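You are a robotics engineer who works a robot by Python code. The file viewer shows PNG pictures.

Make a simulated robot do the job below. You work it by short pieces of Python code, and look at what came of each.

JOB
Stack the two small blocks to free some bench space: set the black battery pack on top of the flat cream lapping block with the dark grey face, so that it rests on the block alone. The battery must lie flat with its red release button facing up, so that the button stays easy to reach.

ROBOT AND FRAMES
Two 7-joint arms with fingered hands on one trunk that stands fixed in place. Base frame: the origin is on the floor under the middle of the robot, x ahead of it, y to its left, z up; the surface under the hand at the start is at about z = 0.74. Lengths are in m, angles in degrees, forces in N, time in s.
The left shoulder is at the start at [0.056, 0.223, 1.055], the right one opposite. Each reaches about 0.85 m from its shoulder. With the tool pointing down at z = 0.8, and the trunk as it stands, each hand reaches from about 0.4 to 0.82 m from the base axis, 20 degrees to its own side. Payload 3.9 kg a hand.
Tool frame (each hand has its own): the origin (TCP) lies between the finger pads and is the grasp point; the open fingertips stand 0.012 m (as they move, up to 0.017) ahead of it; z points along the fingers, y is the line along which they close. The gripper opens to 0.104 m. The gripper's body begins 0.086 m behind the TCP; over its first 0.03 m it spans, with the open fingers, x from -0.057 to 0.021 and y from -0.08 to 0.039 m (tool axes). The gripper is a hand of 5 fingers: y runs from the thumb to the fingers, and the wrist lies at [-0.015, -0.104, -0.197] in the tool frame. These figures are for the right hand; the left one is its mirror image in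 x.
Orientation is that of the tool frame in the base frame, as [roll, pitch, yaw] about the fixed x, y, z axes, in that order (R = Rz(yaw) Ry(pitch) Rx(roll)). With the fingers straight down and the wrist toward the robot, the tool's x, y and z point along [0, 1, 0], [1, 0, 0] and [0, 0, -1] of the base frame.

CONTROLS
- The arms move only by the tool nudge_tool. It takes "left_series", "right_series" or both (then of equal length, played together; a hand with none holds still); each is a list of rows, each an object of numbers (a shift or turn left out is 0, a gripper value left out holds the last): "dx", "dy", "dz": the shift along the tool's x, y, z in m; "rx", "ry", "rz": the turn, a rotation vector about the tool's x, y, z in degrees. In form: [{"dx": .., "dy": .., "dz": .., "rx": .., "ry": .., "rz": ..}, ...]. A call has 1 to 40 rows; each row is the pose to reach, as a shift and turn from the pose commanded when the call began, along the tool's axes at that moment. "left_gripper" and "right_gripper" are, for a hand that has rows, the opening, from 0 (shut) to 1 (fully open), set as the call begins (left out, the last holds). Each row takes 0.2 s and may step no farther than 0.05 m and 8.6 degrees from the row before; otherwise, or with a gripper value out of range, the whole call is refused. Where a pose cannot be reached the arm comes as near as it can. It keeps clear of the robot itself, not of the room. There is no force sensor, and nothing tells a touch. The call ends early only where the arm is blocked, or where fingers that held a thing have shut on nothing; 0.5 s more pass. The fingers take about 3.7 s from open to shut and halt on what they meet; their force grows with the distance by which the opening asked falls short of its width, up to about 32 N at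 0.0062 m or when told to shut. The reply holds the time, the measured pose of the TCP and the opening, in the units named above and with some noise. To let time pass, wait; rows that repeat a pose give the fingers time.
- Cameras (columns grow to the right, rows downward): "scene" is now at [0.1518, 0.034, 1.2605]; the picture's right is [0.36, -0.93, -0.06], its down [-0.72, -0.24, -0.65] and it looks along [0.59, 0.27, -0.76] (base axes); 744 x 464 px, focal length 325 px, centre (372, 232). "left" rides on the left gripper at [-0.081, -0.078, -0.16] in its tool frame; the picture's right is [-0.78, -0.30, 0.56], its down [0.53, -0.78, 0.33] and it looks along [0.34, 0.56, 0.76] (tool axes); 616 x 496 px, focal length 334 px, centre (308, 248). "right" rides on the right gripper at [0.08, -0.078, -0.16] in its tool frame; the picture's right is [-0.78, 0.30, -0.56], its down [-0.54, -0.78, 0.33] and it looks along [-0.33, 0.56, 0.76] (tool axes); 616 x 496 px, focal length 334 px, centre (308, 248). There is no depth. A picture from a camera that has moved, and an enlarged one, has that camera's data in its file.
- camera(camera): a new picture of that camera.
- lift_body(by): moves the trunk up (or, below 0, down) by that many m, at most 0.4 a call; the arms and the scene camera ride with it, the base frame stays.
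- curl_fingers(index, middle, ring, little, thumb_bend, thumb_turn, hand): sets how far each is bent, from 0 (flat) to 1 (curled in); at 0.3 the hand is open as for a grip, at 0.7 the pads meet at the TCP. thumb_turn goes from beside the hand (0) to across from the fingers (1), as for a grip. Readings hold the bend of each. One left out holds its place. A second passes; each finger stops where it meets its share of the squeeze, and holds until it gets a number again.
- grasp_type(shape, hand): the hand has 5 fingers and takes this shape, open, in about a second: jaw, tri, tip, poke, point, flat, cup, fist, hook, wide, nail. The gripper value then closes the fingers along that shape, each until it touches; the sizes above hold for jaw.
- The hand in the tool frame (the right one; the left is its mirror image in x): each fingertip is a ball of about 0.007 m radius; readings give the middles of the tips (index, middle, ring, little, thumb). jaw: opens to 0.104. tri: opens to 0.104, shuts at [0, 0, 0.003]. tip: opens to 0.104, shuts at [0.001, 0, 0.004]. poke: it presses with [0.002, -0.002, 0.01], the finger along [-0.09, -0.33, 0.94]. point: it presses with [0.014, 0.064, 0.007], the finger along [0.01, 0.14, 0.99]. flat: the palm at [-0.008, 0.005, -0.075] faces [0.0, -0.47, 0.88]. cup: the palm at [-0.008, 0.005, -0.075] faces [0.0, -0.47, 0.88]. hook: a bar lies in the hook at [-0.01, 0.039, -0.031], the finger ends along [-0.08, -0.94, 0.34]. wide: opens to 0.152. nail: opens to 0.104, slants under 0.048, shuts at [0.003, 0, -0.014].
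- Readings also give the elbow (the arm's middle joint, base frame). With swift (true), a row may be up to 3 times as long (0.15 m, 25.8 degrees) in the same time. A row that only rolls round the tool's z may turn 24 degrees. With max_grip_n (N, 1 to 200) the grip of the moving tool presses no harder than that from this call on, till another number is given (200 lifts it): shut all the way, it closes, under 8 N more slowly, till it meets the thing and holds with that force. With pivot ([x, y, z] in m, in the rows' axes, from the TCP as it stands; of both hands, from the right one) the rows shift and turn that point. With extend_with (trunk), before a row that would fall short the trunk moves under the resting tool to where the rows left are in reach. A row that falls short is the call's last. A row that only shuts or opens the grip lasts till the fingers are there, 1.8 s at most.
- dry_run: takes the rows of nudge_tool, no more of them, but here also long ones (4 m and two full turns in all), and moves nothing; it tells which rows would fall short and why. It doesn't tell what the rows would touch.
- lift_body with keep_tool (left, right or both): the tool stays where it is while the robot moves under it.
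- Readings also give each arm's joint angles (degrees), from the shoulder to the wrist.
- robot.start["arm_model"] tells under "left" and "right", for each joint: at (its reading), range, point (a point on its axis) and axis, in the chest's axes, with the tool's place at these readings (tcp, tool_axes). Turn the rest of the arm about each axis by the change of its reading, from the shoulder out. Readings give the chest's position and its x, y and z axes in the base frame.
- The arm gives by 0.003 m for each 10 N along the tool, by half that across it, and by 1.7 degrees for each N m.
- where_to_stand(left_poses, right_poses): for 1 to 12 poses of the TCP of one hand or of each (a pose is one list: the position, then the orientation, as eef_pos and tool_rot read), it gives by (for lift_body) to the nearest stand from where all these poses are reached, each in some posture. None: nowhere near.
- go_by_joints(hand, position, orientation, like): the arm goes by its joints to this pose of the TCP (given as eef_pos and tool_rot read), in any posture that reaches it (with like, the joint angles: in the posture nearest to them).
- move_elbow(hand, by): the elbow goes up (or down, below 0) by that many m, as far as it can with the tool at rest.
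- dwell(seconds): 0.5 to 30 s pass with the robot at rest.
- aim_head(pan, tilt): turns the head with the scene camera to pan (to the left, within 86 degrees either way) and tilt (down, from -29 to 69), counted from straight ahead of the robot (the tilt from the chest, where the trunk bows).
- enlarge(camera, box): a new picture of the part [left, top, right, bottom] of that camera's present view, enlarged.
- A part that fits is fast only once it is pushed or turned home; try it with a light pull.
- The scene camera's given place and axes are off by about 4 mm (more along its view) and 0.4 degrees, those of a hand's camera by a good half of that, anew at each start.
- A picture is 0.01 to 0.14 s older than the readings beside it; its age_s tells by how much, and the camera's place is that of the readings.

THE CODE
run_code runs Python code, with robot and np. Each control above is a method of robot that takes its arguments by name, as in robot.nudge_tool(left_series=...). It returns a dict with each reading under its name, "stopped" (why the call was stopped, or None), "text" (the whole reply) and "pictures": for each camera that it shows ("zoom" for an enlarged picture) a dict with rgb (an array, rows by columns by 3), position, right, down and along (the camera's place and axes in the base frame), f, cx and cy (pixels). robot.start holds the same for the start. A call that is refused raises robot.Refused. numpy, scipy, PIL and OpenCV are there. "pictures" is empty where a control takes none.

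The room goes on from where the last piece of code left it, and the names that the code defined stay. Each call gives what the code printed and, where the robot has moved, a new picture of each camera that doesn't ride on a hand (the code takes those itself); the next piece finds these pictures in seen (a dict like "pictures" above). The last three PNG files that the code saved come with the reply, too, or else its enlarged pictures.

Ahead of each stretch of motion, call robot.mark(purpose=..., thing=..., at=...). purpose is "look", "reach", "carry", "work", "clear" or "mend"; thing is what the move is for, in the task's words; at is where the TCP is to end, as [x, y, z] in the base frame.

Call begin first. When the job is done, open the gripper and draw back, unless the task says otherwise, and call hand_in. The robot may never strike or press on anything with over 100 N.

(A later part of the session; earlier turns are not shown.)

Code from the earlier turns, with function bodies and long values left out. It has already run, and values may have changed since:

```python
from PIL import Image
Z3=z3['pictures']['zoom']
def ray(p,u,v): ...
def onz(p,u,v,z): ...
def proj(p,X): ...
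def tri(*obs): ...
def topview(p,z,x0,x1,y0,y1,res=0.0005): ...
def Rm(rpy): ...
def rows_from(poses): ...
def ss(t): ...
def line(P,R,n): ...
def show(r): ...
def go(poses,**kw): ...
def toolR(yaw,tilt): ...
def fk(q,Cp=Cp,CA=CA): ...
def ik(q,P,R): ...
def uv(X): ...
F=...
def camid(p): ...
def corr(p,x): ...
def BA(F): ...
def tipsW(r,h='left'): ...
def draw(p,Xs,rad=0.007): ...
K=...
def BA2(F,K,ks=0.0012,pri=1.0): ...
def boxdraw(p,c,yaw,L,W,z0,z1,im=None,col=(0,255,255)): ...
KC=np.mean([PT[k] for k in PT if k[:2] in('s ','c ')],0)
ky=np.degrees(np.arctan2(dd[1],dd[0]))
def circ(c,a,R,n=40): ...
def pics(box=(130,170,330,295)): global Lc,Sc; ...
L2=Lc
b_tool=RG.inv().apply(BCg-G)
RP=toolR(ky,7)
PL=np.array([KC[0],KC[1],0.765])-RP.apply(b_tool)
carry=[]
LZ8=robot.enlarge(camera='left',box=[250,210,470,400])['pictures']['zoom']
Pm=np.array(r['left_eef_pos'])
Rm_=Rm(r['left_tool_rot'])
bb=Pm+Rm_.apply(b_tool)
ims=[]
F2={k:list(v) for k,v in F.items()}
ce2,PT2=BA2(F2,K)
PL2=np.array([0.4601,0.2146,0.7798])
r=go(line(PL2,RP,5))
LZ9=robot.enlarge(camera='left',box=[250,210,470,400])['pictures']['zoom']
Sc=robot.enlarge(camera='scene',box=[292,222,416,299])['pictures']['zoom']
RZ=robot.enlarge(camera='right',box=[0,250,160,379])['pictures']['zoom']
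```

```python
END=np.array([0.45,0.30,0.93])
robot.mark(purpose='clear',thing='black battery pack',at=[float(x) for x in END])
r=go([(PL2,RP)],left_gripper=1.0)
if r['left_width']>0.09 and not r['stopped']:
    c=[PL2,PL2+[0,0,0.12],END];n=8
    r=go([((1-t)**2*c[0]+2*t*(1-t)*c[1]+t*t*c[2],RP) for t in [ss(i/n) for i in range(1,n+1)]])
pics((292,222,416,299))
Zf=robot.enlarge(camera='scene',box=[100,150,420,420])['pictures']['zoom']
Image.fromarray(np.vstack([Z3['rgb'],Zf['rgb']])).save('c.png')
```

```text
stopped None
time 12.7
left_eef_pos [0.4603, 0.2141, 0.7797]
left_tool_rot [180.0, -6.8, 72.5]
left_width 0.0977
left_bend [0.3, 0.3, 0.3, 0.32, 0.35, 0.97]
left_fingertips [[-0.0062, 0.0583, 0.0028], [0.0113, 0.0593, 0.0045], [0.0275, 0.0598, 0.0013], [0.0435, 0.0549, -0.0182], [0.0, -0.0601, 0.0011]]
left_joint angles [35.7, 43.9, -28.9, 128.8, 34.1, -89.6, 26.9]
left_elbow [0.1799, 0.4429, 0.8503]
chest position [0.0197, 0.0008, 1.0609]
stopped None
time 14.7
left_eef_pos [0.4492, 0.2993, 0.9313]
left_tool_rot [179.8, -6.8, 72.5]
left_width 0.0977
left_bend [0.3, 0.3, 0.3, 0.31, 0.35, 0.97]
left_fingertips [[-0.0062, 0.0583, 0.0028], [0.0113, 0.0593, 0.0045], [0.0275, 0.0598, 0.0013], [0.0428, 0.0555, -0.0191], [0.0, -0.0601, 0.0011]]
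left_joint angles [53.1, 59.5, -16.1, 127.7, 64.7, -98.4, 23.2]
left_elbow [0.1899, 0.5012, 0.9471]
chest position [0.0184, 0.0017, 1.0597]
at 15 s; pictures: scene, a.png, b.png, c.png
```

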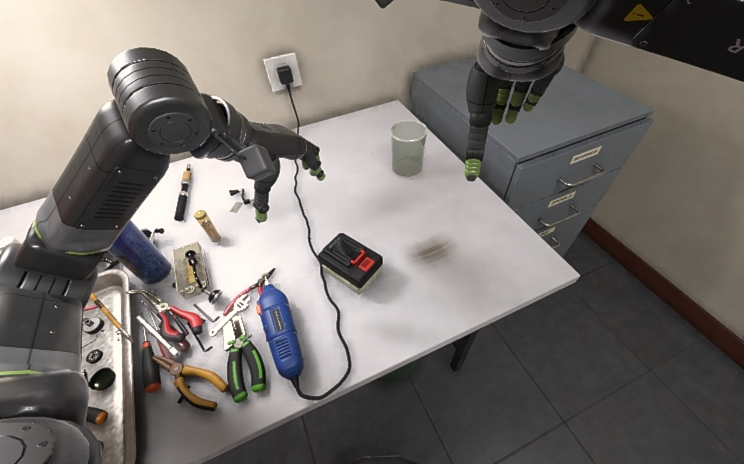

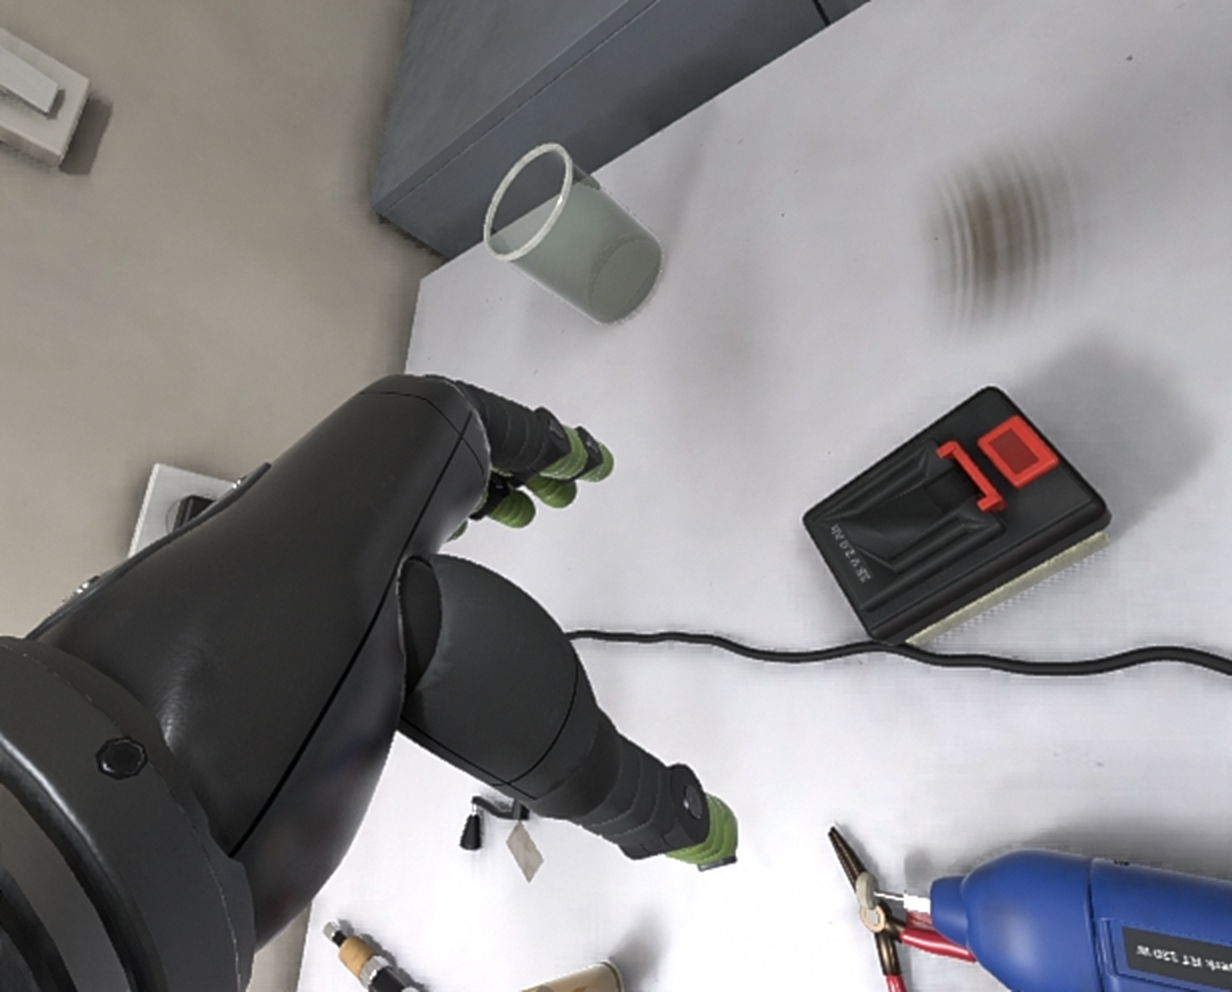

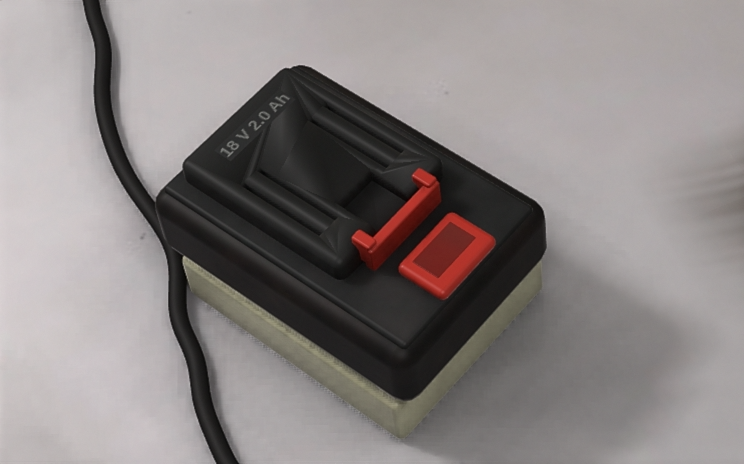

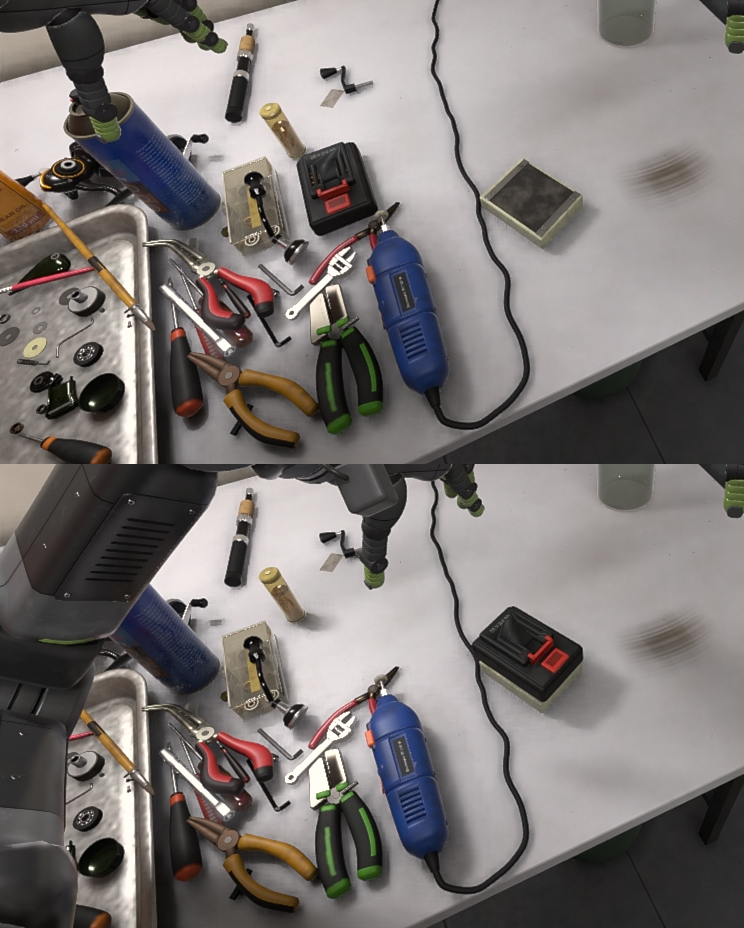

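Request:
hand_in()

```text
Handed in.
```

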